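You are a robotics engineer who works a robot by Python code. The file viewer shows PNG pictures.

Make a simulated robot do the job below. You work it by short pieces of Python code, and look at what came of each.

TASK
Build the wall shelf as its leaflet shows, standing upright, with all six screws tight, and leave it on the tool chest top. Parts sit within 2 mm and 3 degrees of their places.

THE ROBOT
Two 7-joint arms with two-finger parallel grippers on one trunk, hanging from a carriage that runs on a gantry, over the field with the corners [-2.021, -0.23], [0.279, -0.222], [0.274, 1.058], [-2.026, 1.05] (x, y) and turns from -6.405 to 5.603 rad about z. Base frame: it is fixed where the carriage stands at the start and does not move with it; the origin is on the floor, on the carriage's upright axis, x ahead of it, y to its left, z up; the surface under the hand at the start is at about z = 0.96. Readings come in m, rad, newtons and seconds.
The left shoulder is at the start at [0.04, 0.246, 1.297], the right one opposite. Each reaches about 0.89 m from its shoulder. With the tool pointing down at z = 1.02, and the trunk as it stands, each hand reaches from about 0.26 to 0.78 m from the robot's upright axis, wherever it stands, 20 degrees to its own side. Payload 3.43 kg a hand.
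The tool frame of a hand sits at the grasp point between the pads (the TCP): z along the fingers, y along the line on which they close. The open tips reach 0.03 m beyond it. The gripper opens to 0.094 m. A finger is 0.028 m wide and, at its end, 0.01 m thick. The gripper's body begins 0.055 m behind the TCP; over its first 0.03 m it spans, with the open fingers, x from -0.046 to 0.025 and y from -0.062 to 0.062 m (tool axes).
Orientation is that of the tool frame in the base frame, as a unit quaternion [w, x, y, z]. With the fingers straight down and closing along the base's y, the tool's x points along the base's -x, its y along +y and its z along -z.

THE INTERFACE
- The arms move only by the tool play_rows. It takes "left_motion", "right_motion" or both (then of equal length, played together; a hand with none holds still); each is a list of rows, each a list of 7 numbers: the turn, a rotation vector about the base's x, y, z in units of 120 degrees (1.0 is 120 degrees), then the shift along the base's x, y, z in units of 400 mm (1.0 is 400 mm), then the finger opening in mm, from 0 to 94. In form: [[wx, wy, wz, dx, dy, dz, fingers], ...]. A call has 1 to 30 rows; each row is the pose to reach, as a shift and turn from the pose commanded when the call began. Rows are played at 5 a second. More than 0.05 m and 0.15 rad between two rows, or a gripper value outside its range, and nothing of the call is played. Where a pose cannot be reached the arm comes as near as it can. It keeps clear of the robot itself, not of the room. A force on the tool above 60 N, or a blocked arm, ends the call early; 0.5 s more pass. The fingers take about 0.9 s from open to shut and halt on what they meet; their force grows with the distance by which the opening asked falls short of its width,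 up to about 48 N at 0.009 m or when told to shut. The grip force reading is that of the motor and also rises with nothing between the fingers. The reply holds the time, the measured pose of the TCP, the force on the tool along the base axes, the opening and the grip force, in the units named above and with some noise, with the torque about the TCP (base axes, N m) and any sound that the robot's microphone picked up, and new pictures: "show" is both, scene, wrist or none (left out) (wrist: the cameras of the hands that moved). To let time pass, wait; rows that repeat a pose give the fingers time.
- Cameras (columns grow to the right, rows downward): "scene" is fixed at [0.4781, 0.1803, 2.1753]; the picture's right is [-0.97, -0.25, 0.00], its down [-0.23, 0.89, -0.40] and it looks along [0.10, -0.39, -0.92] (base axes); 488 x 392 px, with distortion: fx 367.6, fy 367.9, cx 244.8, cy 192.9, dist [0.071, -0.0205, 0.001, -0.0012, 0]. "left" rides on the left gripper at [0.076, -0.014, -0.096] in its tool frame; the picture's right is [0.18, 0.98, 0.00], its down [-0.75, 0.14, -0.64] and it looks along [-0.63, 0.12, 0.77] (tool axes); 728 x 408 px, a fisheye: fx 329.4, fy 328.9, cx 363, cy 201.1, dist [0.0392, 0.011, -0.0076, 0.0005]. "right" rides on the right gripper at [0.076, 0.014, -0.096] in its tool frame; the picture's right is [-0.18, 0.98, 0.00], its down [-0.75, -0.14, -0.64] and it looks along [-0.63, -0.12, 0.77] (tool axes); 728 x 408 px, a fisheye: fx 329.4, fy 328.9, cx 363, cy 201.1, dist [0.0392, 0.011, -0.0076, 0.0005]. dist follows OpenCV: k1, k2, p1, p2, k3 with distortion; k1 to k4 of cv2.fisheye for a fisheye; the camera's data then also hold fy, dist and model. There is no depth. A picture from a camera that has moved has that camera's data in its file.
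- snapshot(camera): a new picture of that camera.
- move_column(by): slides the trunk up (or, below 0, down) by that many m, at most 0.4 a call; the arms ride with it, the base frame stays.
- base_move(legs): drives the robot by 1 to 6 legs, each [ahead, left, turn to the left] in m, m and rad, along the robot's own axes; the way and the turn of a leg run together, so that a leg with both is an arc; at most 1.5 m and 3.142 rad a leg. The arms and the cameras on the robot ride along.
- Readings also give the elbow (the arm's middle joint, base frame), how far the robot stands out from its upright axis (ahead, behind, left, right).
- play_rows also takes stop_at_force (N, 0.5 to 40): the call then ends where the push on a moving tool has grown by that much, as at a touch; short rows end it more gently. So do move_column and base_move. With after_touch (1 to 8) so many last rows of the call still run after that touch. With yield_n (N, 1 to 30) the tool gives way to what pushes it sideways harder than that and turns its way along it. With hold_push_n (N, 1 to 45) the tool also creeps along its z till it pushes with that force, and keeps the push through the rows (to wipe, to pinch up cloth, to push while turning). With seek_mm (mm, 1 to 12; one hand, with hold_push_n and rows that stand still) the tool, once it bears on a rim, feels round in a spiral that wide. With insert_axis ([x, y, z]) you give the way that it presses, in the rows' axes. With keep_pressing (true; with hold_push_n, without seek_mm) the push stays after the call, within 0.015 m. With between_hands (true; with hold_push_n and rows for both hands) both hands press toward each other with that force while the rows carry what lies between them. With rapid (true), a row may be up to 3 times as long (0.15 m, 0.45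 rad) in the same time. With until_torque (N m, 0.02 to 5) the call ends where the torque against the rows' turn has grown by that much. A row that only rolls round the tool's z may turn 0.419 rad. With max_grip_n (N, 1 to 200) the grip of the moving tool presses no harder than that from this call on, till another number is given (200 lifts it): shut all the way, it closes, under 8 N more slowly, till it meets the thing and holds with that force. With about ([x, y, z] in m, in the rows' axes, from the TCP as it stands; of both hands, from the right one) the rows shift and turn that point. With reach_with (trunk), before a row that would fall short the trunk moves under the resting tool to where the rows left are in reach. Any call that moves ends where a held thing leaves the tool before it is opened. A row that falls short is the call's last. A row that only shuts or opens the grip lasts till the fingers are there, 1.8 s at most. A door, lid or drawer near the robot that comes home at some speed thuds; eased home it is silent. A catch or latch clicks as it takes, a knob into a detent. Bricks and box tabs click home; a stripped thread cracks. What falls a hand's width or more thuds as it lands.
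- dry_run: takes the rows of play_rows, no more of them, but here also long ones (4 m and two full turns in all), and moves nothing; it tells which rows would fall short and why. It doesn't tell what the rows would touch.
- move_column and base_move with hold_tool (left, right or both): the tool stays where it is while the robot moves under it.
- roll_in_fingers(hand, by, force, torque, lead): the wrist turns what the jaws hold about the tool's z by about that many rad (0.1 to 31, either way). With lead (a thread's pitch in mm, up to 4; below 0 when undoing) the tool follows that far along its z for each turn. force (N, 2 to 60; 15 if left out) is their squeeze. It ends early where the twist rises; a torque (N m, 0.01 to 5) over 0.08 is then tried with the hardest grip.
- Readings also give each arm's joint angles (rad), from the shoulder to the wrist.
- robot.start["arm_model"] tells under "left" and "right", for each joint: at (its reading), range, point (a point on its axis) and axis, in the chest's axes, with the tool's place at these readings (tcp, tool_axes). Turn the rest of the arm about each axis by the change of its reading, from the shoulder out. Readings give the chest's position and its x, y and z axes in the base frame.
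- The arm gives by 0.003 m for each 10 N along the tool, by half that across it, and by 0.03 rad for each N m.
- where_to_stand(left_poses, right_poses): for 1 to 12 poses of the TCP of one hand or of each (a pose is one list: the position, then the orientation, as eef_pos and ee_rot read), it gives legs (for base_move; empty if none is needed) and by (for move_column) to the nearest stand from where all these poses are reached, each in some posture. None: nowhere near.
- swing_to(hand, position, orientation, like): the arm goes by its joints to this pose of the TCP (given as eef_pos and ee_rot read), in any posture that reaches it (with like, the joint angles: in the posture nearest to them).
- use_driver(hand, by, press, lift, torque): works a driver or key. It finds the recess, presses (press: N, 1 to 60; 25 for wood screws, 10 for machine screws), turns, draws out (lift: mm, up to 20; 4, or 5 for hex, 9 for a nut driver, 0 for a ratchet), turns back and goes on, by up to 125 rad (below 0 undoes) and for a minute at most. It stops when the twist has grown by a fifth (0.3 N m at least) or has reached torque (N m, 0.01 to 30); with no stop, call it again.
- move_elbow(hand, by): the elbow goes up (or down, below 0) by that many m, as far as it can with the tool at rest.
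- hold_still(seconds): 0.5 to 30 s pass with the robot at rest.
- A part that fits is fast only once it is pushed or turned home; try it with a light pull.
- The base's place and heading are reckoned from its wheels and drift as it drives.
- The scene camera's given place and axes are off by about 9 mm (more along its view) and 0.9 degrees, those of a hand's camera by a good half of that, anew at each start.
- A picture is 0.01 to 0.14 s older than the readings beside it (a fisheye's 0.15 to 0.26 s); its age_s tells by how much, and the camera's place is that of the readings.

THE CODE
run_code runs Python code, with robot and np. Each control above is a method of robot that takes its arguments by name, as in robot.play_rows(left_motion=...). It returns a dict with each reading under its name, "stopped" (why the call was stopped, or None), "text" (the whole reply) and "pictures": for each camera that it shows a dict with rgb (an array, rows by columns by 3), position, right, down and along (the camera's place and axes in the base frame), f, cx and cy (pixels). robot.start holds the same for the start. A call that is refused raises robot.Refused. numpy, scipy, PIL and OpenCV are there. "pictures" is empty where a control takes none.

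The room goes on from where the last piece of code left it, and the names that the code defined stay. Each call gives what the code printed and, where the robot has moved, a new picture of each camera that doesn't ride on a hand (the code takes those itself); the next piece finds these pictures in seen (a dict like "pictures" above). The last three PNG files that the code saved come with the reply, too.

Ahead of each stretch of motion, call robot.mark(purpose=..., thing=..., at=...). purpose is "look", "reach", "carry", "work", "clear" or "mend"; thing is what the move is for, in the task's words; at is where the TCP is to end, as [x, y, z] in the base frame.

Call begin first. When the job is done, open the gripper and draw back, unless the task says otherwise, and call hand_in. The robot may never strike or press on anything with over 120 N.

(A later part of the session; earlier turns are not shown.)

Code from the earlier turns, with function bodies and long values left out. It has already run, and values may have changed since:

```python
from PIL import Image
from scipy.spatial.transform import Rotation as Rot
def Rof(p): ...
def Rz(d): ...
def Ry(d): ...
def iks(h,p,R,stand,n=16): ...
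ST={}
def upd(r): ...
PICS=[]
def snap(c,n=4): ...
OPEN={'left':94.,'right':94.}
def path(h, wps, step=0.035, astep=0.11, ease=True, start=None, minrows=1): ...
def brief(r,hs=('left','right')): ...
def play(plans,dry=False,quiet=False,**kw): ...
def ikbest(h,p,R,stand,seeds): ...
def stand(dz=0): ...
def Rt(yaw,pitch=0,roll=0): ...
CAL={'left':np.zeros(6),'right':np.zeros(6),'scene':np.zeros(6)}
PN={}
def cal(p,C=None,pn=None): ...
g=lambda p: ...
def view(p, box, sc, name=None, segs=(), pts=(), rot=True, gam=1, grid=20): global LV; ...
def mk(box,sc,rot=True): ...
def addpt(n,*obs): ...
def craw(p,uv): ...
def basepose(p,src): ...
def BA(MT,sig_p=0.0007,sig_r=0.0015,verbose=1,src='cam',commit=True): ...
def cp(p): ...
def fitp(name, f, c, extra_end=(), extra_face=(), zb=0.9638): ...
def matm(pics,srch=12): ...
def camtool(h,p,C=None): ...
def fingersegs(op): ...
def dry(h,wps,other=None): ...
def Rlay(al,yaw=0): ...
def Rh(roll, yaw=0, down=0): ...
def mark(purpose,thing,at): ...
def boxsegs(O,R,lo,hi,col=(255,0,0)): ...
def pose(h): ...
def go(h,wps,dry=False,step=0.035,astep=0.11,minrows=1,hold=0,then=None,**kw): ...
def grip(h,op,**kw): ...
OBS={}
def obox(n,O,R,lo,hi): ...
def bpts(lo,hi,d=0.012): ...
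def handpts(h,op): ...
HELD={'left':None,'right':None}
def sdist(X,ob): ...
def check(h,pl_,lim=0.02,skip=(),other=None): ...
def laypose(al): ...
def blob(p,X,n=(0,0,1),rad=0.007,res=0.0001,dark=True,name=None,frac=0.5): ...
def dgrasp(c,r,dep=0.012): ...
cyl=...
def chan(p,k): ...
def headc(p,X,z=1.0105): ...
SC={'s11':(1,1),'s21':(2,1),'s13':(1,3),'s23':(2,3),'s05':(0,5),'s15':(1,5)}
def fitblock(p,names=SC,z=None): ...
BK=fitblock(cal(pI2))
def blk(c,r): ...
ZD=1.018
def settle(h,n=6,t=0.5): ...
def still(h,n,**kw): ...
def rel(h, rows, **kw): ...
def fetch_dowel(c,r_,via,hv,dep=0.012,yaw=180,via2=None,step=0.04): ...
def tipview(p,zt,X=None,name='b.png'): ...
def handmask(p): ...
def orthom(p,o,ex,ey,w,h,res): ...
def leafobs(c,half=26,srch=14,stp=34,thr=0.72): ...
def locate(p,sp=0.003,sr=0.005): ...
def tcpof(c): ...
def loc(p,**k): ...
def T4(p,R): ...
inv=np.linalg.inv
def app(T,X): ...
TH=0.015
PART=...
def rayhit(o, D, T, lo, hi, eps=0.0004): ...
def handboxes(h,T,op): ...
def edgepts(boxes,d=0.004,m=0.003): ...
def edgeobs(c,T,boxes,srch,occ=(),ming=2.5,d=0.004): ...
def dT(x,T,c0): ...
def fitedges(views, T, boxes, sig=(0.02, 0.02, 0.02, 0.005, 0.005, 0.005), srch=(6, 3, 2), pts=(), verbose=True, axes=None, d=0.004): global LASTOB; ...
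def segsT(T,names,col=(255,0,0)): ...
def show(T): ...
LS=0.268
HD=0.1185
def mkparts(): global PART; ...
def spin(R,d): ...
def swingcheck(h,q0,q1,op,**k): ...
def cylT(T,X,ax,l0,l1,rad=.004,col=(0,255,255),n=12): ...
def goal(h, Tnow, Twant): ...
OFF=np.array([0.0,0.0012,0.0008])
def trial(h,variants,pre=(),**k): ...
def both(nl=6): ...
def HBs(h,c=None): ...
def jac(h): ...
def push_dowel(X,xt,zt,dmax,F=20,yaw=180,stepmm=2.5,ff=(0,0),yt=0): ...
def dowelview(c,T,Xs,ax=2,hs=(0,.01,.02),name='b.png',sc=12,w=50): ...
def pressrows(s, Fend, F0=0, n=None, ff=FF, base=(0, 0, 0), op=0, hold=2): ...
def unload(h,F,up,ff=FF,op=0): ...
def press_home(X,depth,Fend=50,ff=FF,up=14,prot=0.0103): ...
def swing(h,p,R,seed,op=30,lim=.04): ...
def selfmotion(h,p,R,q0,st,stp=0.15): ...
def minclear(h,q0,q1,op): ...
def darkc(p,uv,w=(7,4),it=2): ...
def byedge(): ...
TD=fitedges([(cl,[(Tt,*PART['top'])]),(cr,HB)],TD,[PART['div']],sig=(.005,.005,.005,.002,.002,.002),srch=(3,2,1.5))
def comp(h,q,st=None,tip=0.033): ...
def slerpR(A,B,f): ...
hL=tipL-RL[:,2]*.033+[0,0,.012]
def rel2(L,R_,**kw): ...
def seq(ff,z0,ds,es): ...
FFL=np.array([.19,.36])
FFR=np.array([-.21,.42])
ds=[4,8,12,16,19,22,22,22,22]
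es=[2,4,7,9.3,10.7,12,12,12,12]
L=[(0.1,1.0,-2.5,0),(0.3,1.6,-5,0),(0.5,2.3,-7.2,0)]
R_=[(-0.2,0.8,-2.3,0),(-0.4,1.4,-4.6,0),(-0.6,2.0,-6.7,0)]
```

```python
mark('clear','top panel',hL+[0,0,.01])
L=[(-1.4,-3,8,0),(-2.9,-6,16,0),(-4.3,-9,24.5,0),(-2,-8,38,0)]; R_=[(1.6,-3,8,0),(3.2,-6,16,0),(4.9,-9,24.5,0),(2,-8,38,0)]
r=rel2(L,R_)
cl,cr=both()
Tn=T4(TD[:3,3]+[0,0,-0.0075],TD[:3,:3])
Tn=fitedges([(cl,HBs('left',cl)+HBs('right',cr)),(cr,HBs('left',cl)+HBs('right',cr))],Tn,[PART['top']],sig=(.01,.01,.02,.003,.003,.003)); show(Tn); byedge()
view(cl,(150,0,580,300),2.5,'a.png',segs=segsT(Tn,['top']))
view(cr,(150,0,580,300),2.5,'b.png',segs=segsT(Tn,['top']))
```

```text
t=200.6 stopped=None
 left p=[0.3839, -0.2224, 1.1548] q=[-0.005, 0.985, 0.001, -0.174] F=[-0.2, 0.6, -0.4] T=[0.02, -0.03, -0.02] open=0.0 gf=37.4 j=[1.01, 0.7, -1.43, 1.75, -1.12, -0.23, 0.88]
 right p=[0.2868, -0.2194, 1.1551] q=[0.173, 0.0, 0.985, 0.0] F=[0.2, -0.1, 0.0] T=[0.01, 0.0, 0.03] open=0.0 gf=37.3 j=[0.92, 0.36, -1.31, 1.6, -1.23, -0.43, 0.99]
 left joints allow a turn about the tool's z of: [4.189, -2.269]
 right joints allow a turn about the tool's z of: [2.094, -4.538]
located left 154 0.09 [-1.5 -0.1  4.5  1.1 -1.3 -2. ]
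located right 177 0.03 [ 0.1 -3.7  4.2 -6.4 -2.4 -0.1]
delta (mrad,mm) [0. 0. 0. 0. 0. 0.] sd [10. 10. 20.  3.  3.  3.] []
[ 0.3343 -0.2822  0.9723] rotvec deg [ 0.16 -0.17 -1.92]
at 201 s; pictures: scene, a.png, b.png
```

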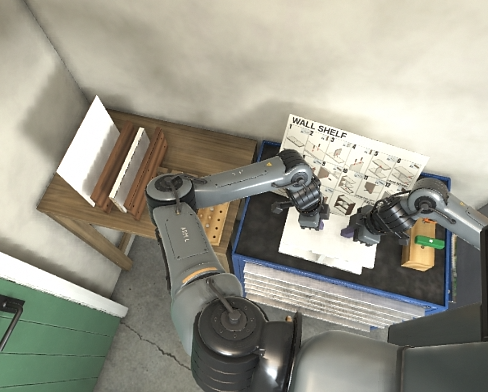

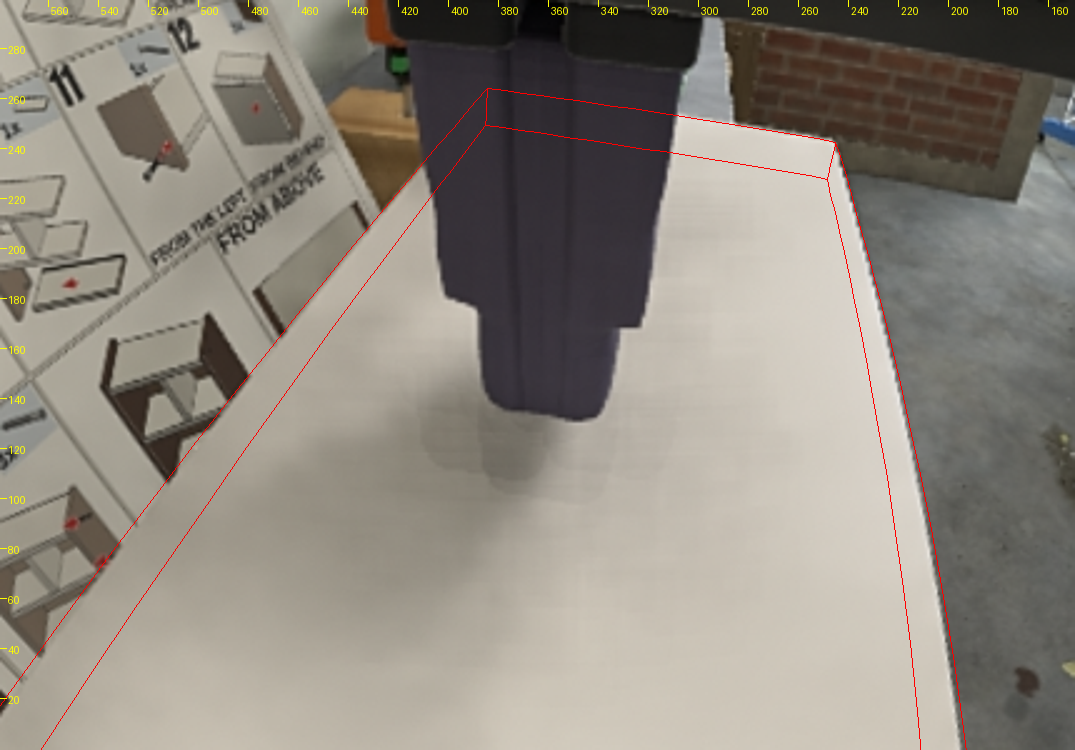

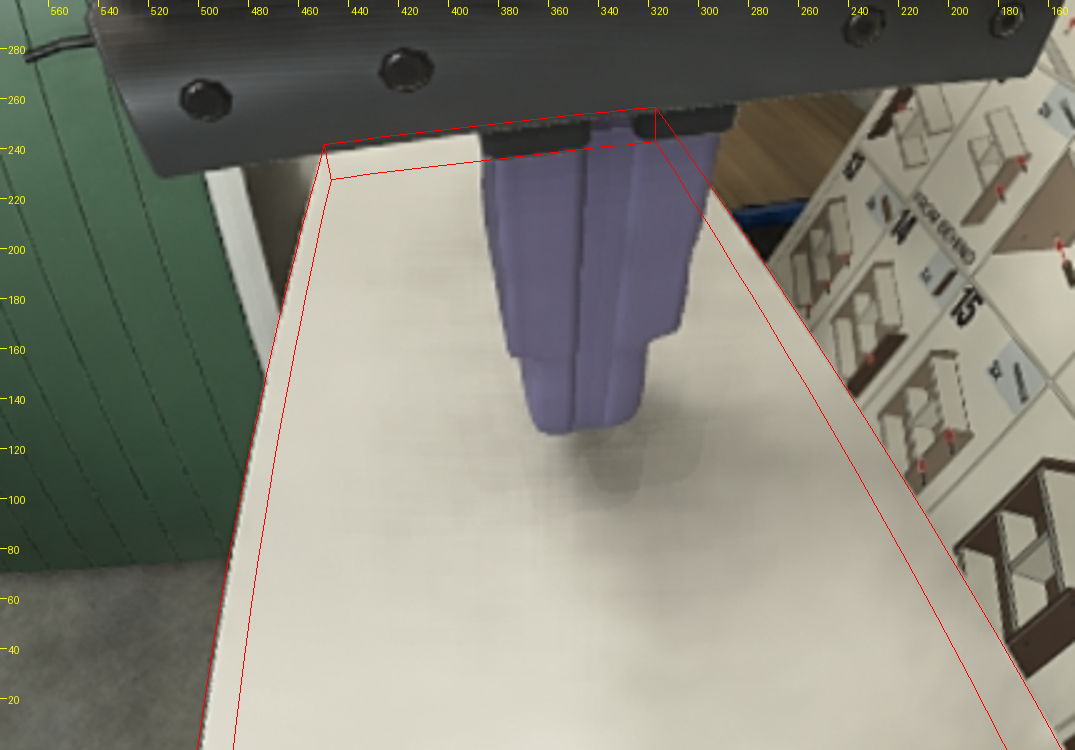

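```python
def VW(cl=None,cr=None):
    V=[]
    if cl is not None: V.append((cl,HBs('right')))
    if cr is not None: V.append((cr,HBs('left')))
    return V
Tn=fitedges(VW(cl,cr),Tn,[PART['top']],sig=(.01,.01,.02,.003,.003,.003)); show(Tn); byedge()
TH0=Tn.copy()
def setobs(T,names):
    for n in ('mid','div','top','A_s1','A_bot','A_s2','A_back'): OBS.pop(n,None)
    for n in names: obox(n if n in('mid','div','top') else 'A_'+n,T[:3,3],T[:3,:3],*PART[n])
setobs(TH0,['mid','div','top'])
def reach(h,p,R,dzs=(0,-.05,-.1,-.15,-.2),n=10):
    o=[]
    for dz in dzs:
        st=stand(dz); s_=iks(h,p,R,st,n)
        b=ikbest(h,p,R,st,[a[1] for a in s_[:3]]) if s_ else None
        o.append((dz,None if b is None else (round(b[0],2),np.round(b[1],2).tolist())))
    for a in o: print('  ',a)
print('grip'); reach('right',[.336,-.19,1.055],Rh(0,-2,4))
print('mid'); reach('right',[.34,-.19,1.135],Rh(50,-2,2))
print('end'); reach('right',[.35,-.19,1.091],Rh(90,0,0))
print('left dowel'); 
for x in (.268,.40):
  for yaw in (180,150): print(x,yaw); reach('left',[x,-.19,1.29],Rt(yaw),dzs=(0,-.1,-.2))
```

```text
delta (mrad,mm) [-45.    6.5   3.7  -9.4   1.4  -1.1] sd [12.45  0.98  0.53  2.06  0.44  0.08] [(99, 0.21), (90, 0.36)]
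[ 0.3243 -0.2865  0.9743] rotvec deg [-2.43  0.16 -1.71]
   left {1: (37, 0.31), 3: (57, -0.04), 6: (5, 0.13)}
   right {1: (36, -0.24), 3: (54, 0.31)}
grip
code5:29: RuntimeWarning: divide by zero encountered in scalar divide
  dq*=min(1,0.4/np.abs(dq).max()); q=np.clip(q+dq,lo,hi)
   (0, (np.float64(0.06), [-0.03, -0.34, -0.96, 0.67, 1.18, 0.4, 0.47]))
   (-0.05, (np.float64(0.18), [-0.13, -0.22, -0.99, 1.09, 1.1, 0.3, 0.22]))
   (-0.1, (np.float64(0.24), [-0.16, -0.16, -1.04, 1.33, 1.1, 0.21, 0.06]))
   (-0.15, (np.float64(0.26), [-0.21, -0.14, -1.04, 1.54, 1.07, 0.16, -0.1]))
   (-0.2, (np.float64(0.27), [-0.22, -0.14, -1.08, 1.7, 1.09, 0.09, -0.24]))
mid
   (0, (np.float64(0.21), [-0.13, -0.19, -1.04, 1.19, 1.13, 0.28, -0.71]))
   (-0.05, (np.float64(0.24), [-0.18, -0.16, -1.04, 1.42, 1.09, 0.22, -0.89]))
   (-0.1, (np.float64(0.26), [-0.2, -0.14, -1.07, 1.6, 1.09, 0.15, -1.03]))
   (-0.15, (np.float64(0.26), [-0.21, -0.15, -1.1, 1.75, 1.1, 0.09, -1.18]))
   (-0.2, (np.float64(0.23), [-0.19, -0.17, -1.14, 1.88, 1.13, 0.03, -1.32]))
end
   (0, (np.float64(0.11), [-0.06, -0.29, -1.03, 0.84, 1.17, 0.4, -1.2]))
   (-0.05, (np.float64(0.21), [-0.12, -0.19, -1.05, 1.18, 1.12, 0.31, -1.41]))
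   (-0.1, (np.float64(0.25), [-0.16, -0.15, -1.07, 1.41, 1.08, 0.24, -1.58]))
   (-0.15, (np.float64(0.27), [-0.19, -0.14, -1.08, 1.6, 1.06, 0.18, -1.73]))
   (-0.2, (np.float64(0.26), [-0.2, -0.14, -1.11, 1.75, 1.07, 0.11, -1.87]))
left dowel
0.268 180
   (0, (np.float64(0.46), [1.92, 0.08, -2.09, 1.88, -1.01, 0.19, 1.76]))
   (-0.1, (np.float64(0.48), [2.18, 0.11, -2.04, 1.95, -0.98, 0.42, 1.81]))
   (-0.2, (np.float64(0.46), [2.4, 0.14, -2.0, 1.92, -1.0, 0.68, 1.79]))
0.268 150
   (0, (np.float64(0.44), [1.9, 0.09, -2.07, 1.88, -1.03, 0.18, 1.23]))
   (-0.1, (np.float64(0.48), [2.18, 0.11, -2.04, 1.95, -0.98, 0.42, 1.29]))
   (-0.2, (np.float64(0.48), [2.41, 0.14, -2.01, 1.92, -0.99, 0.68, 1.27]))
0.4 180
   (0, (np.float64(0.35), [1.88, 0.49, -2.09, 2.09, -1.12, 0.06, 1.54]))
   (-0.1, (np.float64(0.35), [2.19, 0.49, -2.11, 2.17, -1.09, 0.33, 1.6]))
   (-0.2, (np.float64(0.38), [2.48, 0.48, -2.12, 2.14, -1.08, 0.62, 1.58]))
0.4 150
   (0, (np.float64(0.4), [1.93, 0.47, -2.15, 2.1, -1.07, 0.08, 1.03]))
   (-0.1, (np.float64(0.35), [2.19, 0.5, -2.1, 2.16, -1.1, 0.33, 1.07]))
   (-0.2, (np.float64(0.36), [2.46, 0.49, -2.1, 2.13, -1.11, 0.61, 1.05]))
at 201 s; pictures: none, as the robot has not moved
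```

```python
TH0=T4([0.335,-0.2825,0.972],Rz(-1.7)); setobs(TH0,['mid','div','top'])
DZ=np.array([0,0,.12])
ZG=0.08; YG=0.094
Rg=Rz(-1.7)@Rh(0,0,3); pg=app(TH0,[0,YG,ZG])[0]+OFF; ppre=pg+Rz(-1.7)@np.array([0,.075,.004])
print(pg,ppre)
pr0,Rr0=pose('right')
W=[(np.array([.27,-.19,1.19]),slerpR(Rr0,Rg,.25),10),(np.array([.30,-.13,1.19]),slerpR(Rr0,Rg,.7),35),(ppre+DZ,Rg,50)]
PLr=path('right',W,astep=.13); check('right',PLr); play({'right':PLr},dry=True)
P2=path('right',[(pg+DZ,Rg,50),(pg+DZ+[0,0,.05],Rg,0),(np.array([.345,-.19,1.14])+DZ,Rh(50,0,1),0),(np.array([.35,-.19,1.11])+DZ,Rh(90),0),(np.array([.35,-.19,1.091])+DZ,Rh(90),0)],start=PLr[-1][:2])
play({'right':PLr+P2},dry=True)
check('right',path('right',[(pg,Rg,50)],start=(ppre,Rg)))
for yaw in (0,-15,-30):
    print('s1 level yaw',yaw)
    for roll in (-90,90):
        dry('left',[(np.array([.45,-.15,1.3]),slerpR(pose('left')[1],Rh(roll,yaw),.5)),(np.array([.268,-.145,1.25])+DZ,Rh(roll,yaw))])
```

```text
[ 0.3378 -0.1873  1.0528] [ 0.34   -0.1124  1.0568]
rows 16 close: {}
dry(16 rows): every row is in reach
dry(36 rows): every row is in reach
rows 4 close: {('tip', 'div'): (0.0054, 1), ('fing', 'div'): (0.0137, 2), ('fing', 'top'): (0.0176, 3), ('body', 'top'): (0.0172, 3), ('cam', 'mat'): (0.0158, 3), ('cam', 'rimF'): (0.0151, 3)}
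s1 level yaw 0
left hand would fall short: row 1, 2 (row 1: joint 4 at its end (1 is at the shoulder); short by 0.027 m and 0.122 rad; another posture of the arm reaches the last pose; with reach_with the robot looks for a place from which the rows are in reach)
every row is in reach
s1 level yaw -15
left hand would fall short: row 1, 2 (row 1: joint 4 at its end (1 is at the shoulder); short by 0.025 m and 0.122 rad; another posture of the arm reaches the last pose; with reach_with the robot looks for a place from which the rows are in reach)
every row is in reach
s1 level yaw -30
left hand would fall short: row 1, 2 (row 1: joint 4 at its end (1 is at the shoulder); short by 0.018 m and 0.087 rad; another posture of the arm reaches the last pose; with reach_with the robot looks for a place from which the rows are in reach)
every row is in reach
at 201 s; pictures: scene
```

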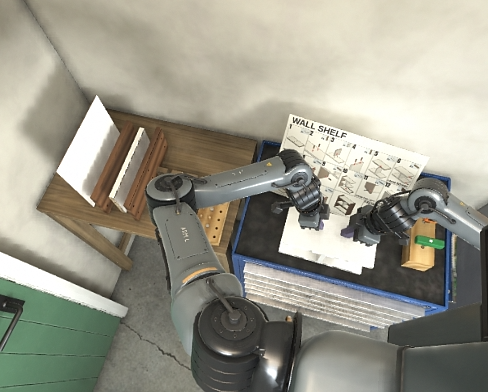

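```python
gd=dgrasp(0,4,0.011); hvL=gd+[0,0,.06]
PLl=path('left',[(np.array([.47,-.235,1.21]),Rt(180,12),10),(hvL+DZ,Rt(180),20)],astep=.13,step=.026)
print(len(PLl),len(PLr)); check('left',PLl)
d=play({'left':PLl,'right':PLr},dry=True)
if 'short' not in d['text']:
    mark('reach','divider',pg)
    r=play({'left':PLl,'right':PLr})
    if not r['stopped']:
        r=upd(robot.move_column(by=-0.12)); brief(r)
        cl,cr=both()
        view(cr,(130,0,600,330),2.4,'b.png',segs=segsT(TH0,['top','mid','div']))
        Image.fromarray(cr['rgb']).rotate(180).resize((1456,816),Image.BICUBIC).save('c.png')
```

```text
14 16
rows 14 close: {}
dry(16 rows): every row is in reach
t=205.9 stopped=None
 left p=[0.6869, -0.2733, 1.2169] q=[0.0, 1.0, 0.0, 0.0] F=[0.3, 0.2, 0.1] T=[-0.01, 0.03, 0.0] open=0.0201 gf=0.0 j=[1.34, 1.08, -1.6, 1.57, -1.34, -0.11, 0.48]
 right p=[0.3378, -0.1145, 1.1779] q=[0.479, 0.521, 0.507, -0.492] F=[0.2, 0.0, 0.0] T=[0.0, -0.01, -0.02] open=0.0503 gf=0.1 j=[-0.14, -0.06, -1.36, 1.43, 1.4, 0.12, 0.09]
 left joints allow a turn about the tool's z of: [3.491, -2.443]
 right joints allow a turn about the tool's z of: [2.269, -2.967]
t=207.9 stopped=None
 left p=[0.6856, -0.2714, 1.0967] q=[0.0, 1.0, 0.001, 0.0] F=[0.2, 0.2, -1.2] T=[0.0, -0.04, -0.02] open=0.0201 gf=0.1 j=[1.35, 1.08, -1.61, 1.57, -1.33, -0.1, 0.48]
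 right p=[0.3384, -0.1147, 1.0582] q=[0.48, 0.52, 0.506, -0.493] F=[0.3, 0.3, -0.2] T=[0.01, 0.06, 0.02] open=0.0503 gf=0.2 j=[-0.14, -0.06, -1.36, 1.42, 1.4, 0.12, 0.09]
no leaflet 0
located right 178 0.05 [-3.8  0.6  2.1 -1.   2.8 -6.5]
at 208 s; pictures: scene, b.png, c.png
```

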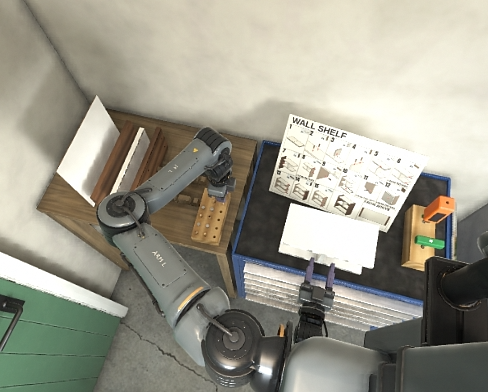

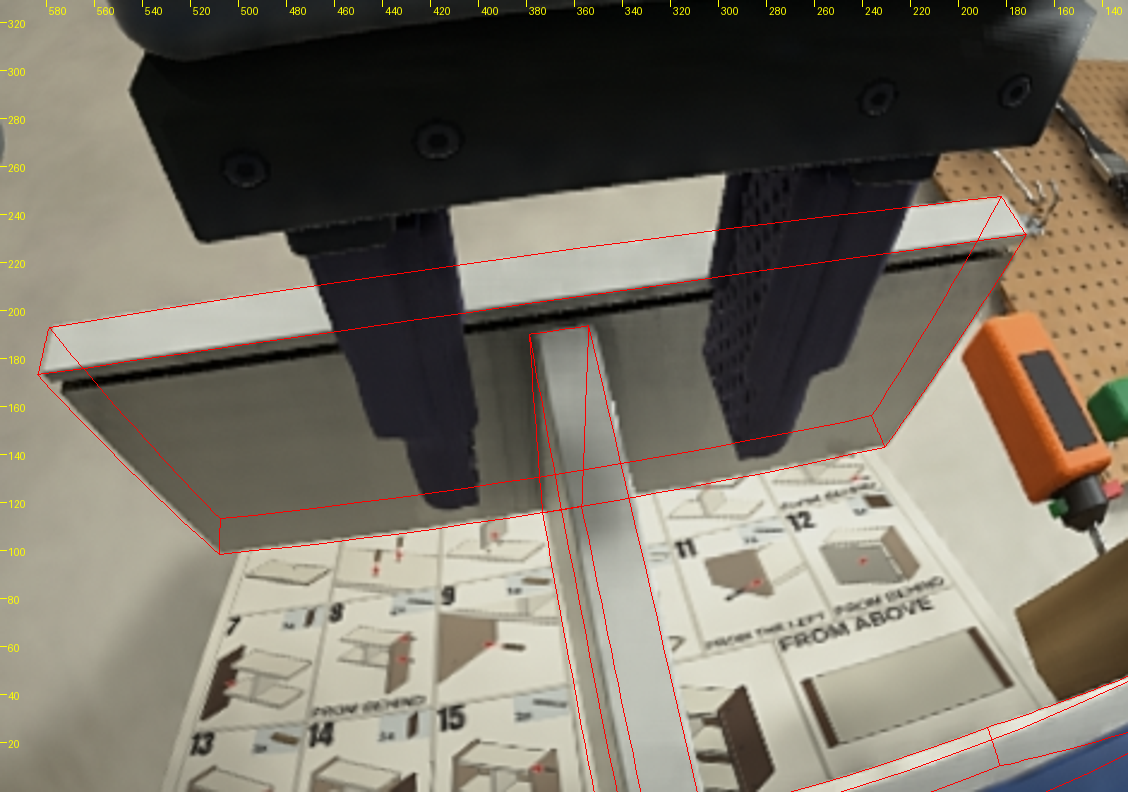

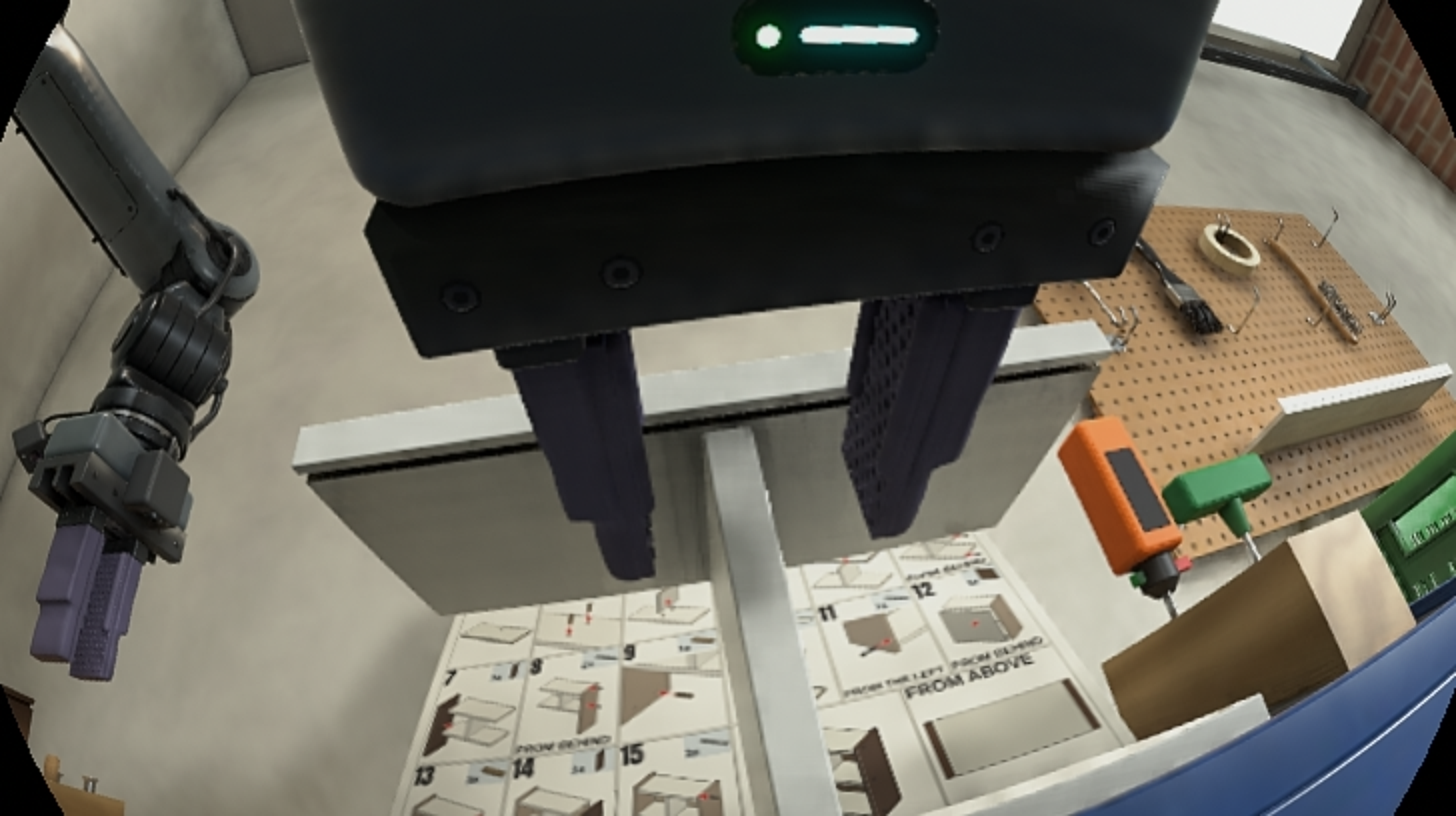

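```python
for h in ('right','left'):
  print(h,np.round(CAL[h]*1000,1))
  for i,pn in PN.items():
    p=PICS[i]
    if p['cam']==h and p.get('settled'):
        c=cal(p,pn=pn); R0=Rof(p); print(i,np.round(p['position'],2),np.round(Rot.from_matrix(R0.T@Rof(c)).as_rotvec()*1000,1),np.round(R0.T@(c['position']+OFF-np.array(p['position']))*1000,1))
TH1=fitedges(VW(None,cr),TH0,[PART['top'],PART['div'],PART['mid']],sig=(.004,.004,.02,.003,.003,.002)); show(TH1); byedge()
```

```text
right [ 8.4 12.  -1.9  4.5  3.2 -7.6]
3 [-0.04 -0.15  1.7 ] [ 9.  11.8 -1.8] [ 4.5  2.7 -8.9]
31 [ 0.1  -0.08  1.03] [ 5.4 11.4 -2.1] [  2.9   1.  -14. ]
35 [ 0.1  -0.08  1.03] [ 3.5 12.3 -1.1] [  2.6   0.7 -13.7]
41 [ 0.1  -0.08  1.03] [ 2.1 11.6 -1.2] [  4.6   0.9 -13.8]
43 [ 0.1  -0.08  1.03] [ 2.  11.5 -1.1] [  4.6   0.9 -13.9]
44 [ 0.1  -0.08  1.03] [ 2.1 11.5 -1.2] [  4.6   0.9 -13.8]
46 [ 0.1  -0.08  1.03] [ 2.1 11.6 -1.2] [  4.6   0.8 -13.9]
49 [ 0.1  -0.08  1.03] [ 1.8 11.2 -1.2] [  4.7   0.8 -13.9]
51 [ 0.1  -0.08  1.03] [ 1.4 10.9 -1.5] [  4.8   0.7 -14.3]
56 [ 0.19 -0.21  1.23] [ 2.1 13.7 -3. ] [  2.4   0.6 -13.1]
58 [ 0.18 -0.2   1.22] [ 5.1 16.2 -3.5] [  2.2   0.8 -13.3]
60 [ 0.36 -0.01  0.99] [ 5.  14.5 -0.7] [  2.3   1.2 -14. ]
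left [ 0.2  1.4 -1.1  2.1 -3.9  6.9]
26 [ 0.48 -0.19  1.19] [ 0.9  7.2 -2.3] [ 1.6 -3.5  6.7]
24 [ 0.41 -0.18  1.14] [ 0.5  3.2 -1.2] [ 1.8 -4.4  7. ]
20 [ 0.41 -0.24  1.14] [ 0.5  8.2 -2.3] [ 2.8 -4.9  6.6]
29 [ 0.35 -0.15  1.24] [ 0.8  2.4 -1.3] [ 3.6 -4.9  7.1]
30 [ 0.35 -0.15  1.24] [ 0.7  2.5 -1.4] [ 3.6 -4.9  7. ]
36 [ 0.41 -0.21  1.23] [ 1.3  5.1 -2.4] [ 2.4 -3.9  7. ]
40 [ 0.42 -0.19  1.26] [ 0.1  5.3 -3.3] [ 2.3 -4.3  7.6]
48 [ 0.39 -0.05  1.12] [ 0.9  1.1 -3.3] [ 1.7 -3.5  4.8]
55 [ 0.49 -0.21  1.23] [-1.2  5.3 -0.8] [ 3.1 -4.8  6.6]
57 [ 0.49 -0.21  1.22] [-0.3  6.1 -2.1] [ 2.5 -5.4  6.6]
delta (mrad,mm) [-4.1 -0.3 -0.  -1.5  0.6  0.1] sd [0.8  0.36 0.71 0.05 0.1  0.05] [(340, 0.28)]
[ 0.3335 -0.2822  0.9724] rotvec deg [-0.23 -0.02 -1.7 ]
   right {0: (41, -0.22), 2: (38, -0.18), 3: (24, 0.34), 4: (31, 0.41), 5: (31, 0.05), 9: (2, 0.89), 11: (3, -0.67), 15: (3, 0.15), 19: (26, -0.16), 21: (25, 0.47), 22: (25, -0.17), 23: (26, -1.38), 25: (16, 0.4), 27: (19, 0.45), 30: (28, -0.1), 33: (2, 0.44)}
at 208 s; pictures: none, as the robot has not moved
```

```python
CAL['right']=np.array([4.0,14.0,-2.0,2.6,0.8,-13.6])/1000
CAL['left']=np.array([0.3,4.5,-1.9,2.5,-4.4,6.8])/1000
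CAL_OLD=dict(left=np.array([0.2,1.4,-1.1,2.1,-3.9,6.9])/1000)
CAL['left']=CAL_OLD['left']
setobs(TH1,['mid','div','top'])
pg=app(TH1,[0,YG,ZG])[0]+OFF
mark('reach','divider',pg)
r=go('right',[(pg,Rg,36)],step=.025,hold=1,then=0)
cr=loc(settle('right'))
TH2=fitedges(VW(None,cr),TH1,[PART['top'],PART['div'],PART['mid']],sig=(.004,.004,.02,.003,.003,.002)); show(TH2); byedge()
view(cr,(100,0,640,330),2.2,'b.png',segs=segsT(TH2,['top','mid','div']))
```

```text
t=210.5 stopped=None
 right p=[0.3368, -0.1869, 1.0521] q=[0.479, 0.521, 0.505, -0.494] F=[0.0, -0.1, 0.7] T=[0.17, 0.0, 0.04] open=0.0191 gf=47.8 j=[-0.14, -0.12, -1.12, 1.39, 1.17, 0.16, 0.05]
 left_mean force: [-0.21, -0.17, 0.1]
 right_mean force: [-0.1, -0.33, 0.09]
 right joints allow a turn about the tool's z of: [0.349, -3.142]
located right 202 0.06 [ 0.1 -1.6 -1.3  0.6  0.   0.1]
delta (mrad,mm) [ 6.3 -0.9 -1.4 -0.1 -0.1  0.4] sd [0.79 0.31 0.82 0.04 0.12 0.04] [(260, 0.39)]
[ 0.3334 -0.2819  0.9724] rotvec deg [ 0.13 -0.07 -1.78]
   right {0: (40, -0.7), 2: (15, -0.05), 3: (11, 0.39), 4: (31, 0.1), 5: (32, 0.28), 9: (2, 0.99), 11: (3, 0.03), 16: (1, -0.35), 21: (6, 0.58), 22: (20, -0.21), 23: (11, -0.47), 25: (22, 0.35), 26: (11, -1.43), 27: (28, -0.74), 30: (27, -0.49)}
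at 211 s; pictures: scene, b.png
```

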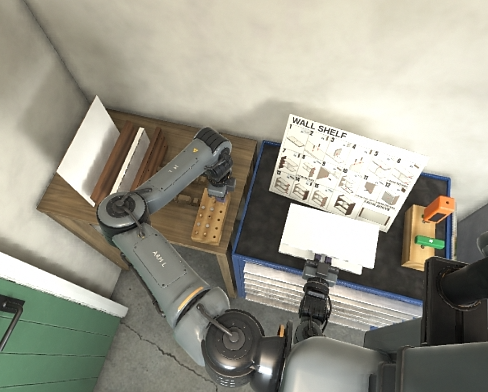

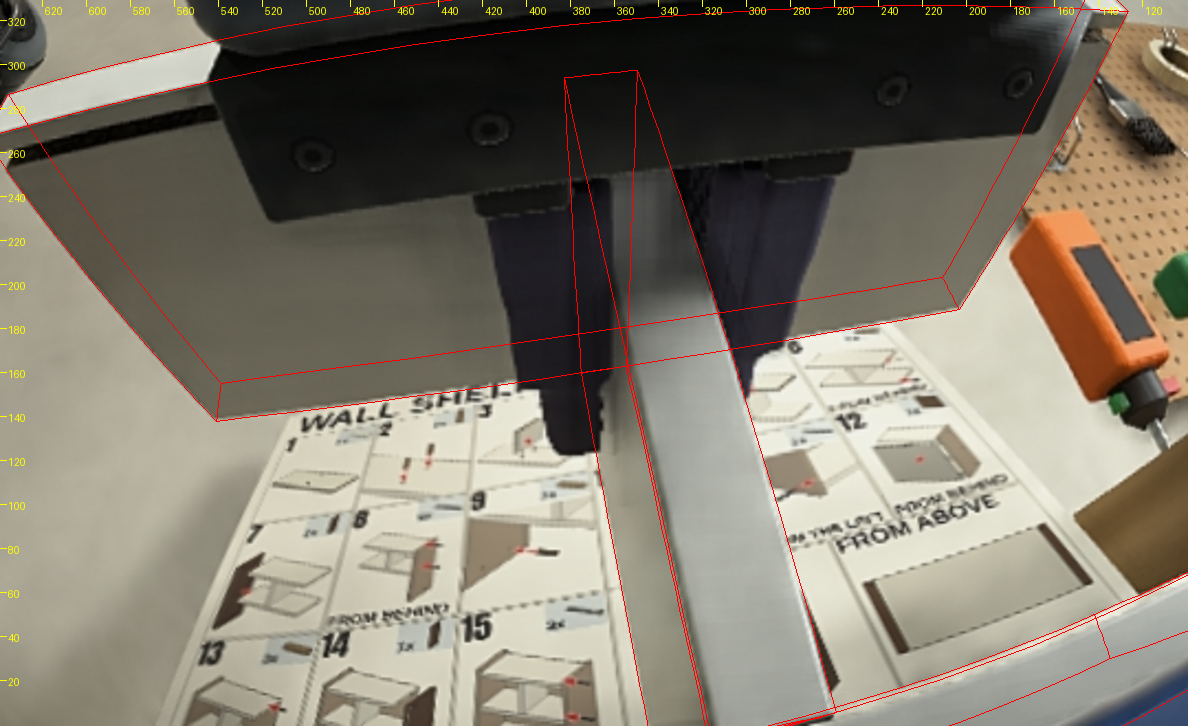

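```python
INH=inv(T4(*tcpof(cr)))@TH2; show(INH)
def heldpts(I,names): return np.vstack([app(I,bpts(*PART[n])) for n in names])
HELD['right']=heldpts(INH,['mid','div','top']); setobs(TH2,[])
TU=T4([0.270,-0.283,1.0915],Ry(90)); M=TU@inv(INH); pU,RU=M[:3,3]+OFF,M[:3,:3]; print(pU)
mark('carry','shelf frame',pU)
p0,R0=pose('right')
r=go('right',[(p0+[0,0,.03],R0,0)],step=.012,hold=2)
cr=loc(settle('right')); print(ST['right_mean force'],ST['right_ft_torque'])
Tn=fitedges(VW(None,cr),T4(*tcpof(cr))@INH,[PART['top'],PART['div'],PART['mid']],sig=(.02,.02,.02,.003,.003,.003)); show(Tn); show(inv(T4(*tcpof(cr)))@Tn)
view(cr,(100,0,640,330),2.2,'b.png',segs=segsT(Tn,['top','mid','div']))
```

```text
[ 0.0743 -0.0008  0.0998] rotvec deg [-71.43 -71.44  67.96]
[ 0.3492 -0.1859  1.0914]
t=212.5 stopped=None
 right p=[0.3348, -0.1878, 1.0815] q=[0.478, 0.523, 0.505, -0.493] F=[1.1, -0.4, -7.4] T=[0.26, -0.04, -0.03] open=0.0191 gf=48.0 j=[-0.14, -0.1, -1.13, 1.51, 1.17, 0.11, -0.04]
 left_mean force: [-0.23, 0.03, 0.24]
 right_mean force: [0.18, -0.04, -7.58]
 right joints allow a turn about the tool's z of: [0.698, -2.967]
located right 189 0.06 [ 2.1 -1.9  0.3 -1.  -0.7  0.9]
[-0.12, 0.25, -7.91] [0.28, 0.0, -0.01]
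delta (mrad,mm) [ 0.1 -0.3 -0.6 -0.   0.1 -0. ] sd [0.76 0.31 0.73 0.04 0.11 0.04] [(264, 0.37)]
[ 0.3323 -0.2822  1.0019] rotvec deg [ 0.31 -0.25 -1.87]
[ 0.0743 -0.0009  0.0997] rotvec deg [-71.39 -71.47  67.95]
at 213 s; pictures: scene, b.png
```

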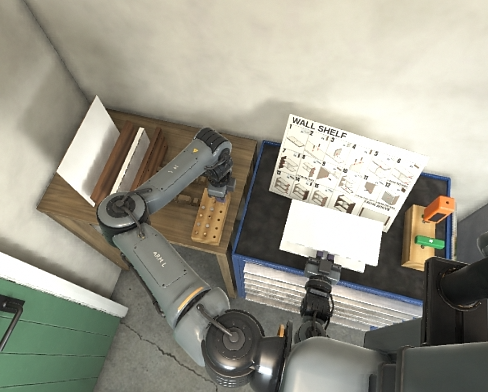

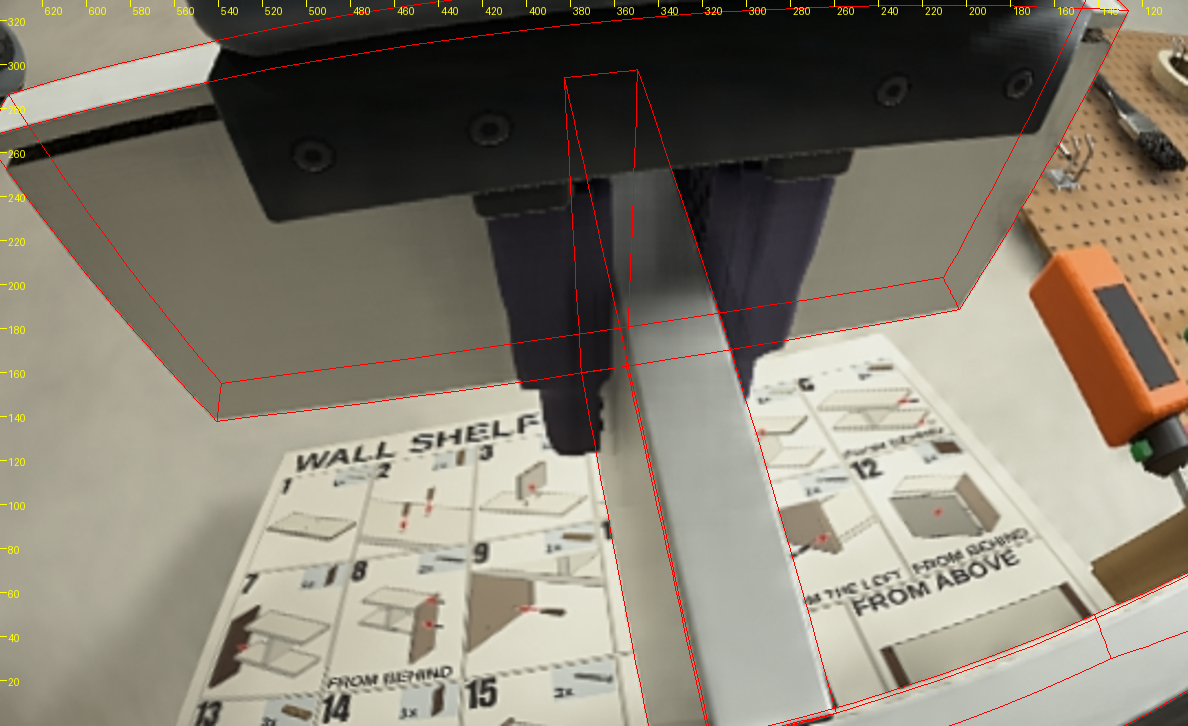

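```python
def rollpath(h,p1,R1,axis_rv=None,clr=0.022,endclr=0.008,n=None,astep=0.115,bulge=(0,0,0)):
    p0,R0=pose(h); rv_=Rot.from_matrix(R1@R0.T).as_rotvec() if axis_rv is None else np.array(axis_rv,float)
    Rend=Rot.from_rotvec(rv_).as_matrix()@R0; corr=Rot.from_matrix(R1@Rend.T).as_rotvec()
    n=n or int(np.ceil(np.linalg.norm(rv_)/astep))+2
    w=np.ones(n); w[0]=.35; w[1]=.75; w[-2]=.7; w[-1]=.3; fs=np.cumsum(w)/w.sum()
    Rs_=[Rot.from_rotvec(f*corr).as_matrix()@Rot.from_rotvec(f*rv_).as_matrix()@R0 for f in fs]
    need=np.array([0.958+clr-(HELD[h]@R.T)[:,2].min() for R in Rs_]); lin=np.array([p0+f*(p1+[0,0,endclr]-p0) for f in fs])
    need[-1]=lin[-1,2]; need[-2]-=(clr-endclr)*.5
    z=np.maximum(need,lin[:,2])
    # upper envelope (concave) for a smooth arc
    xs=np.r_[0,fs]; zs=np.r_[p0[2],z]; env=zs.copy()
    for i in range(len(xs)):
        for j in range(i+2,len(xs)):
            env[i:j+1]=np.maximum(env[i:j+1],np.interp(xs[i:j+1],[xs[i],xs[j]],[zs[i],zs[j]]))
    lin[:,2]=env[1:]; lin+=np.sin(np.pi*fs)[:,None]*np.array(bulge)
    return [(lin[i],Rs_[i],OPEN[h]) for i in range(n)]
PL=rollpath('right',pU,RU); print([round(a[0][2],3) for a in PL]); check('right',PL)
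d=play({'right':PL},dry=True)
if 'short' not in d['text']:
    r=play({'right':PL+[PL[-1]]})
    cr=loc(settle('right')); print(ST['right_mean force'],ST['right_ft_torque'])
    Tn=fitedges(VW(None,cr),T4(*tcpof(cr))@INH,[PART['top'],PART['div'],PART['mid']],sig=(.02,.02,.02,.003,.003,.003)); show(Tn); show(inv(T4(*tcpof(cr)))@Tn); show(inv(TU)@Tn)
    view(cr,(60,0,680,330),2,'b.png',segs=segsT(Tn,['top','mid','div']))
```

```text
[np.float64(1.085), np.float64(1.093), np.float64(1.103), np.float64(1.114), np.float64(1.123), np.float64(1.131), np.float64(1.137), np.float64(1.141), np.float64(1.143), np.float64(1.143), np.float64(1.141), np.float64(1.137), np.float64(1.131), np.float64(1.123), np.float64(1.109), np.float64(1.099)]
rows 16 close: {('held', 'mat'): (0.0083, 15)}
dry(16 rows): every row is in reach
t=216.5 stopped=None
 right p=[0.3461, -0.1858, 1.1001] q=[-0.017, 0.018, 0.708, -0.706] F=[-0.2, 0.1, -7.8] T=[0.27, -0.12, -0.02] open=0.0191 gf=48.0 j=[-0.13, -0.14, -1.15, 1.48, 1.2, 0.16, -1.62]
 right joints allow a turn about the tool's z of: [0.0, -1.396]
located right 58 0.04 [ 0.6 -0.8 -0.1  2.  -0.1 -4.6]
[-0.12, -0.3, -7.92] [0.26, -0.09, -0.02]
delta (mrad,mm) [ 4.5 -1.1  6.7 -0.6 -0.1  0.4] sd [0.77 0.29 0.74 0.04 0.15 0.04] [(251, 0.38)]
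[ 0.2703 -0.2824  1.0963] rotvec deg [ 0.17 89.72  0.87]
[ 0.0744 -0.0009  0.1004] rotvec deg [-71.88 -71.64  68.  ]
[-0.0048  0.0006  0.0003] rotvec deg [-0.45 -0.28  0.66]
at 217 s; pictures: scene, b.png
```

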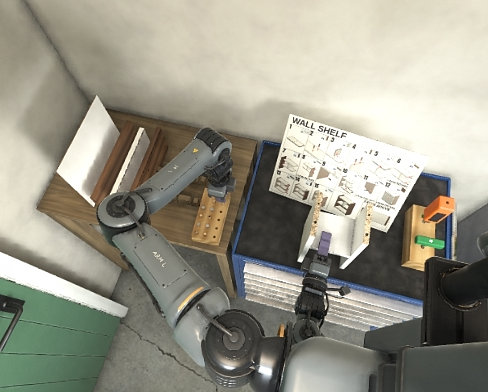

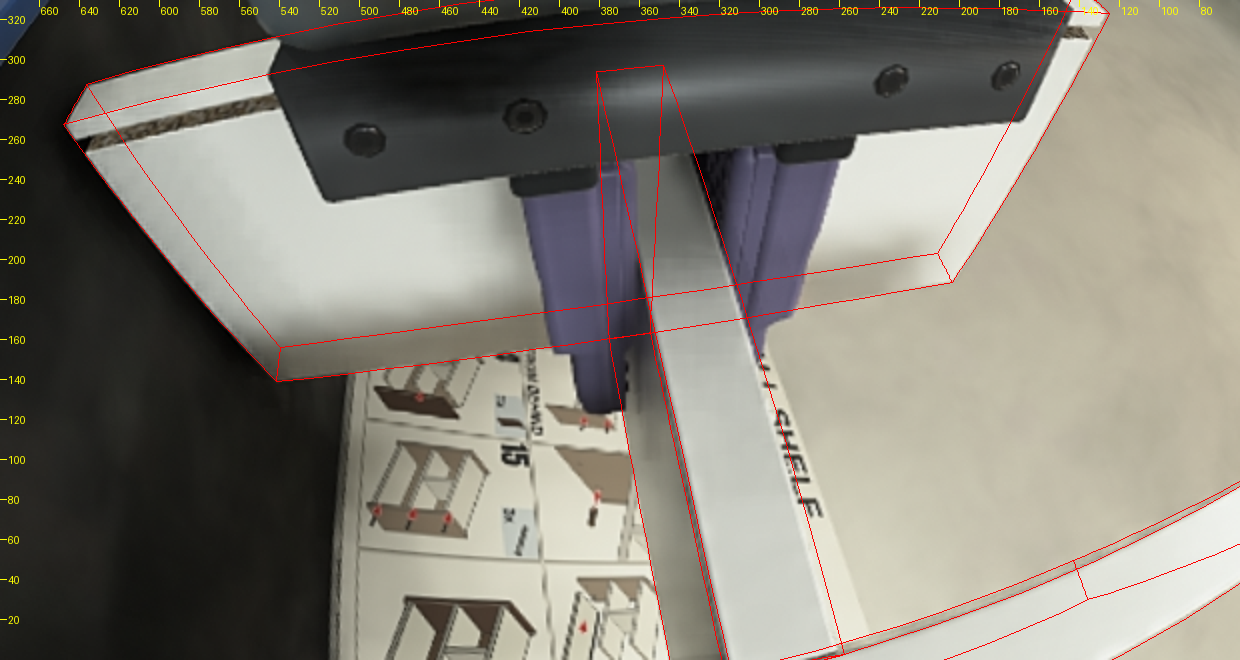

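```python
r=rel('right',[(0,0,-d,0) for d in (2.5,5,7,9,11,13)],stop_at_force=7)
r=upd(robot.hold_still(seconds=.5)); print(r['right_mean force'],r['right_ft_torque'],r['right_eef_pos'],pose('right')[0])
```

```text
t=218.5 stopped=stopped in row 5 (right hand): the force on the tool changed by as much as was asked; the commanded pose now lies on the row's line, as far along as the tool got
 right p=[0.3478, -0.1868, 1.0943] q=[-0.019, 0.017, 0.707, -0.707] F=[0.3, 0.7, -5.3] T=[0.08, 0.15, -0.04] open=0.0191 gf=47.9 j=[-0.12, -0.14, -1.16, 1.46, 1.22, 0.16, -1.6]
 right joints allow a turn about the tool's z of: [0.0, -1.396]
 stopped in row 5 (right hand): the force on the tool changed by as much as was asked; the commanded pose now lies on the row's line, as far along as the tool got
[0.06, 0.46, -4.31] [0.11, 0.11, -0.08] [0.3477, -0.1868, 1.0943] [ 0.3491 -0.1869  1.0948]
at 219 s; pictures: scene
```

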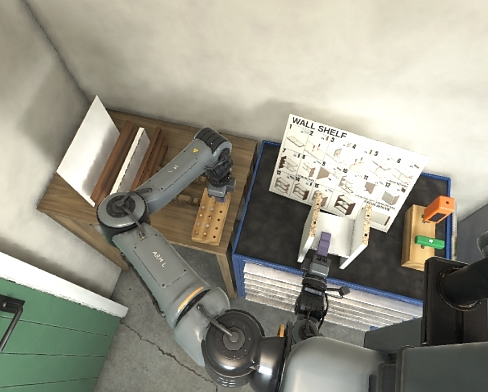

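```python
r=rel('right',[(0,0,-2.6,0)]*3)
cr=loc(settle('right')); print(ST['right_mean force'],ST['right_ft_torque'])
Tn=fitedges(VW(None,cr),T4(*tcpof(cr))@INH,[PART['top'],PART['div'],PART['mid']],sig=(.02,.02,.02,.003,.003,.003)); show(Tn); show(inv(TU)@Tn)
pl=snap('left',6); c=cal(pl); print(SC,BK); 
x=fitblock(c)
S=[]
for cc in range(3):
    for rr in range(6): S+=cyl(blk(cc,rr),1.003,1.003)[:12]
view(c,(180,0,560,260),3,'a.png',segs=S+cyl(blk(0,4),ZD,ZD,col=(0,255,0)))
```

```text
t=219.6 stopped=None
 right p=[0.3479, -0.1868, 1.0942] q=[-0.019, 0.017, 0.707, -0.707] F=[-0.9, 0.0, 4.6] T=[0.69, 0.18, 0.04] open=0.0191 gf=48.0 j=[-0.12, -0.14, -1.16, 1.45, 1.22, 0.17, -1.6]
 left_mean force: [0.16, 0.08, -0.2]
 right_mean force: [-0.41, 0.44, 2.51]
 right joints allow a turn about the tool's z of: [0.0, -1.396]
located right 59 0.05 [ 2.4 -1.8 -0.6  1.1  0.6 -3.7]
[-0.13, 0.53, 3.89] [-0.2, -0.03, -0.01]
delta (mrad,mm) [ 4.3 -0.3  7.1 -0.6 -0.2  0.5] sd [0.74 0.3  0.76 0.04 0.15 0.04] [(253, 0.36)]
[ 0.2709 -0.2831  1.0919] rotvec deg [-0.03 90.01  0.59]
[-0.0004 -0.0001  0.0009] rotvec deg [-0.39  0.01  0.35]
{'s11': (1, 1), 's21': (2, 1), 's13': (1, 3), 's23': (2, 3), 's05': (0, 5), 's15': (1, 5)} [ 0.7142 -0.1803  2.5939  1.0115]
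[ 0.7042 -0.1798  5.1889  1.0047] [  5.29  13.86   1.49  -6.89  -0.62   8.97   1.92 -18.34  -2.01   0.38  -5.88   2.68]
at 220 s; pictures: scene, a.png
```

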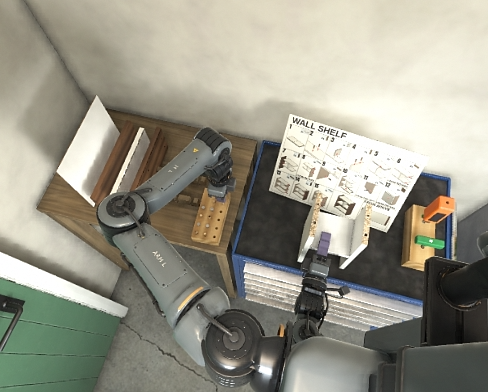

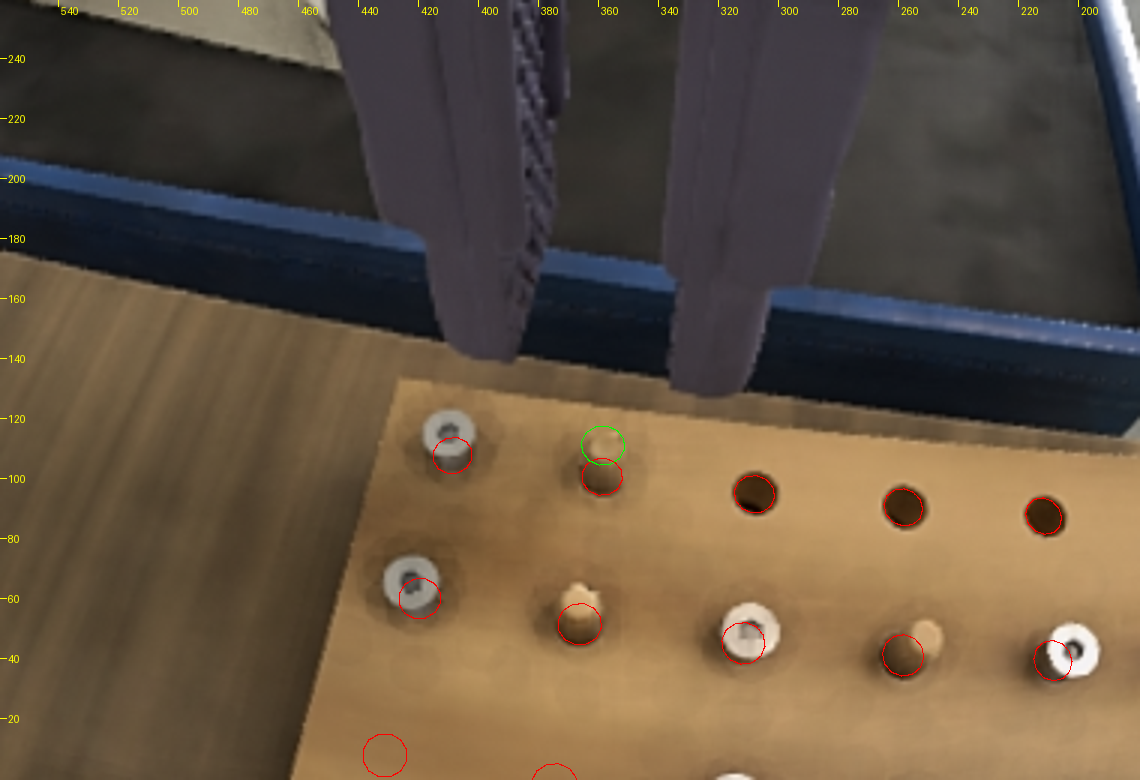

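```python
TU1=Tn.copy(); TU1=T4(TU1[:3,3],Rz(0.4)@Ry(90)); HELD['right']=None; setobs(TU1,['mid','div','top'])
Hh1=app(TU1,[-LS/2,0.091,HD+TH/2])[0]; Hh2=app(TU1,[-LS/2,0.091,-TH/2])[0]; print(Hh1,Hh2)
def fetch2(c,r_,via,via2,hv,dep=0.011,yaw=180,R2=None,step=0.04,dryonly=False):
    gd=dgrasp(c,r_,dep); R=Rt(yaw); R2=R if R2 is None else R2
    PL=path('left',[(v[0],v[1],20) for v in via]+[(gd+[0,0,.028],R,20)],step=step,astep=0.13)
    PL+=[(gd+[0,0,.012],R,20),(gd,R,20),(gd,R,20),(gd,R,0)]
    P2=[(gd+[0,0,.012],R,0),(gd+[0,0,.03],R,0)]
    P2+=path('left',[(v[0],v[1],0) for v in via2]+[(hv,R2,0)],start=P2[-1][:2],step=step,astep=0.13)
    check('left',PL+P2,skip=('block',),other=('right',pose('right'),19))
    d=play({'left':PL+P2},dry=True)
    if 'short' in d['text'] or dryonly: return None
    mark('reach','dowel',gd)
    r=play({'left':PL}); tp,tR=pose('left'); print('grasp err',(tp-gd)*1000)
    if r['stopped'] or not 0.005<r['left_opening']<0.0095: return None
    mark('carry','dowel',hv)
    P2[0]=(tp+[0,0,.012],tR,0); P2[1]=(tp+[0,0,.03],tR,0)
    r=play({'left':P2})
    return settle('left')
hv=Hh1+OFF+[0,0,.049+.007]
p=fetch2(0,4,[],[(np.array([.64,-.245,1.17]),Rt(180)),(np.array([.52,-.205,1.285]),Rt(180)),(hv+[.035,0,.012],Rt(180))],hv)
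if p is not None:
    cl=loc(p); view(cl,(200,0,520,260),3.5,'a.png',segs=segsT(TU1,['top','mid','div'])); tipview(p,.049,Hh1)
```

```text
[ 0.3962 -0.1912  1.2259] [ 0.2627 -0.1921  1.2259]
rows 19 close: {}
dry(19 rows): every row is in reach
t=221.8 stopped=None
 left p=[0.6871, -0.2698, 1.0366] q=[0.0, 1.0, 0.0, -0.001] F=[0.6, 0.3, 0.3] T=[0.01, -0.02, -0.01] open=0.006 gf=47.8 j=[1.24, 1.02, -1.64, 1.47, -1.2, -0.13, 0.42]
 left_mean force: [0.12, -0.32, -0.03]
 right_mean force: [-0.25, 0.23, 4.44]
 left joints allow a turn about the tool's z of: [3.665, -2.618]
grasp err [-0.3383  0.4214 -0.1362]
t=225.1 stopped=None
 left p=[0.3956, -0.1905, 1.2829] q=[0.003, 1.0, 0.002, 0.003] F=[0.2, -0.3, -0.2] T=[0.0, 0.03, -0.02] open=0.0002 gf=37.1 j=[2.12, 0.52, -1.97, 2.15, -1.23, 0.33, 1.58]
 left joints allow a turn about the tool's z of: [4.712, -1.396]
located left 235 0.09 [-2.8 -1.   6.5  0.  -0.5 -0.8]
at 226 s; pictures: scene, a.png, b.png
```

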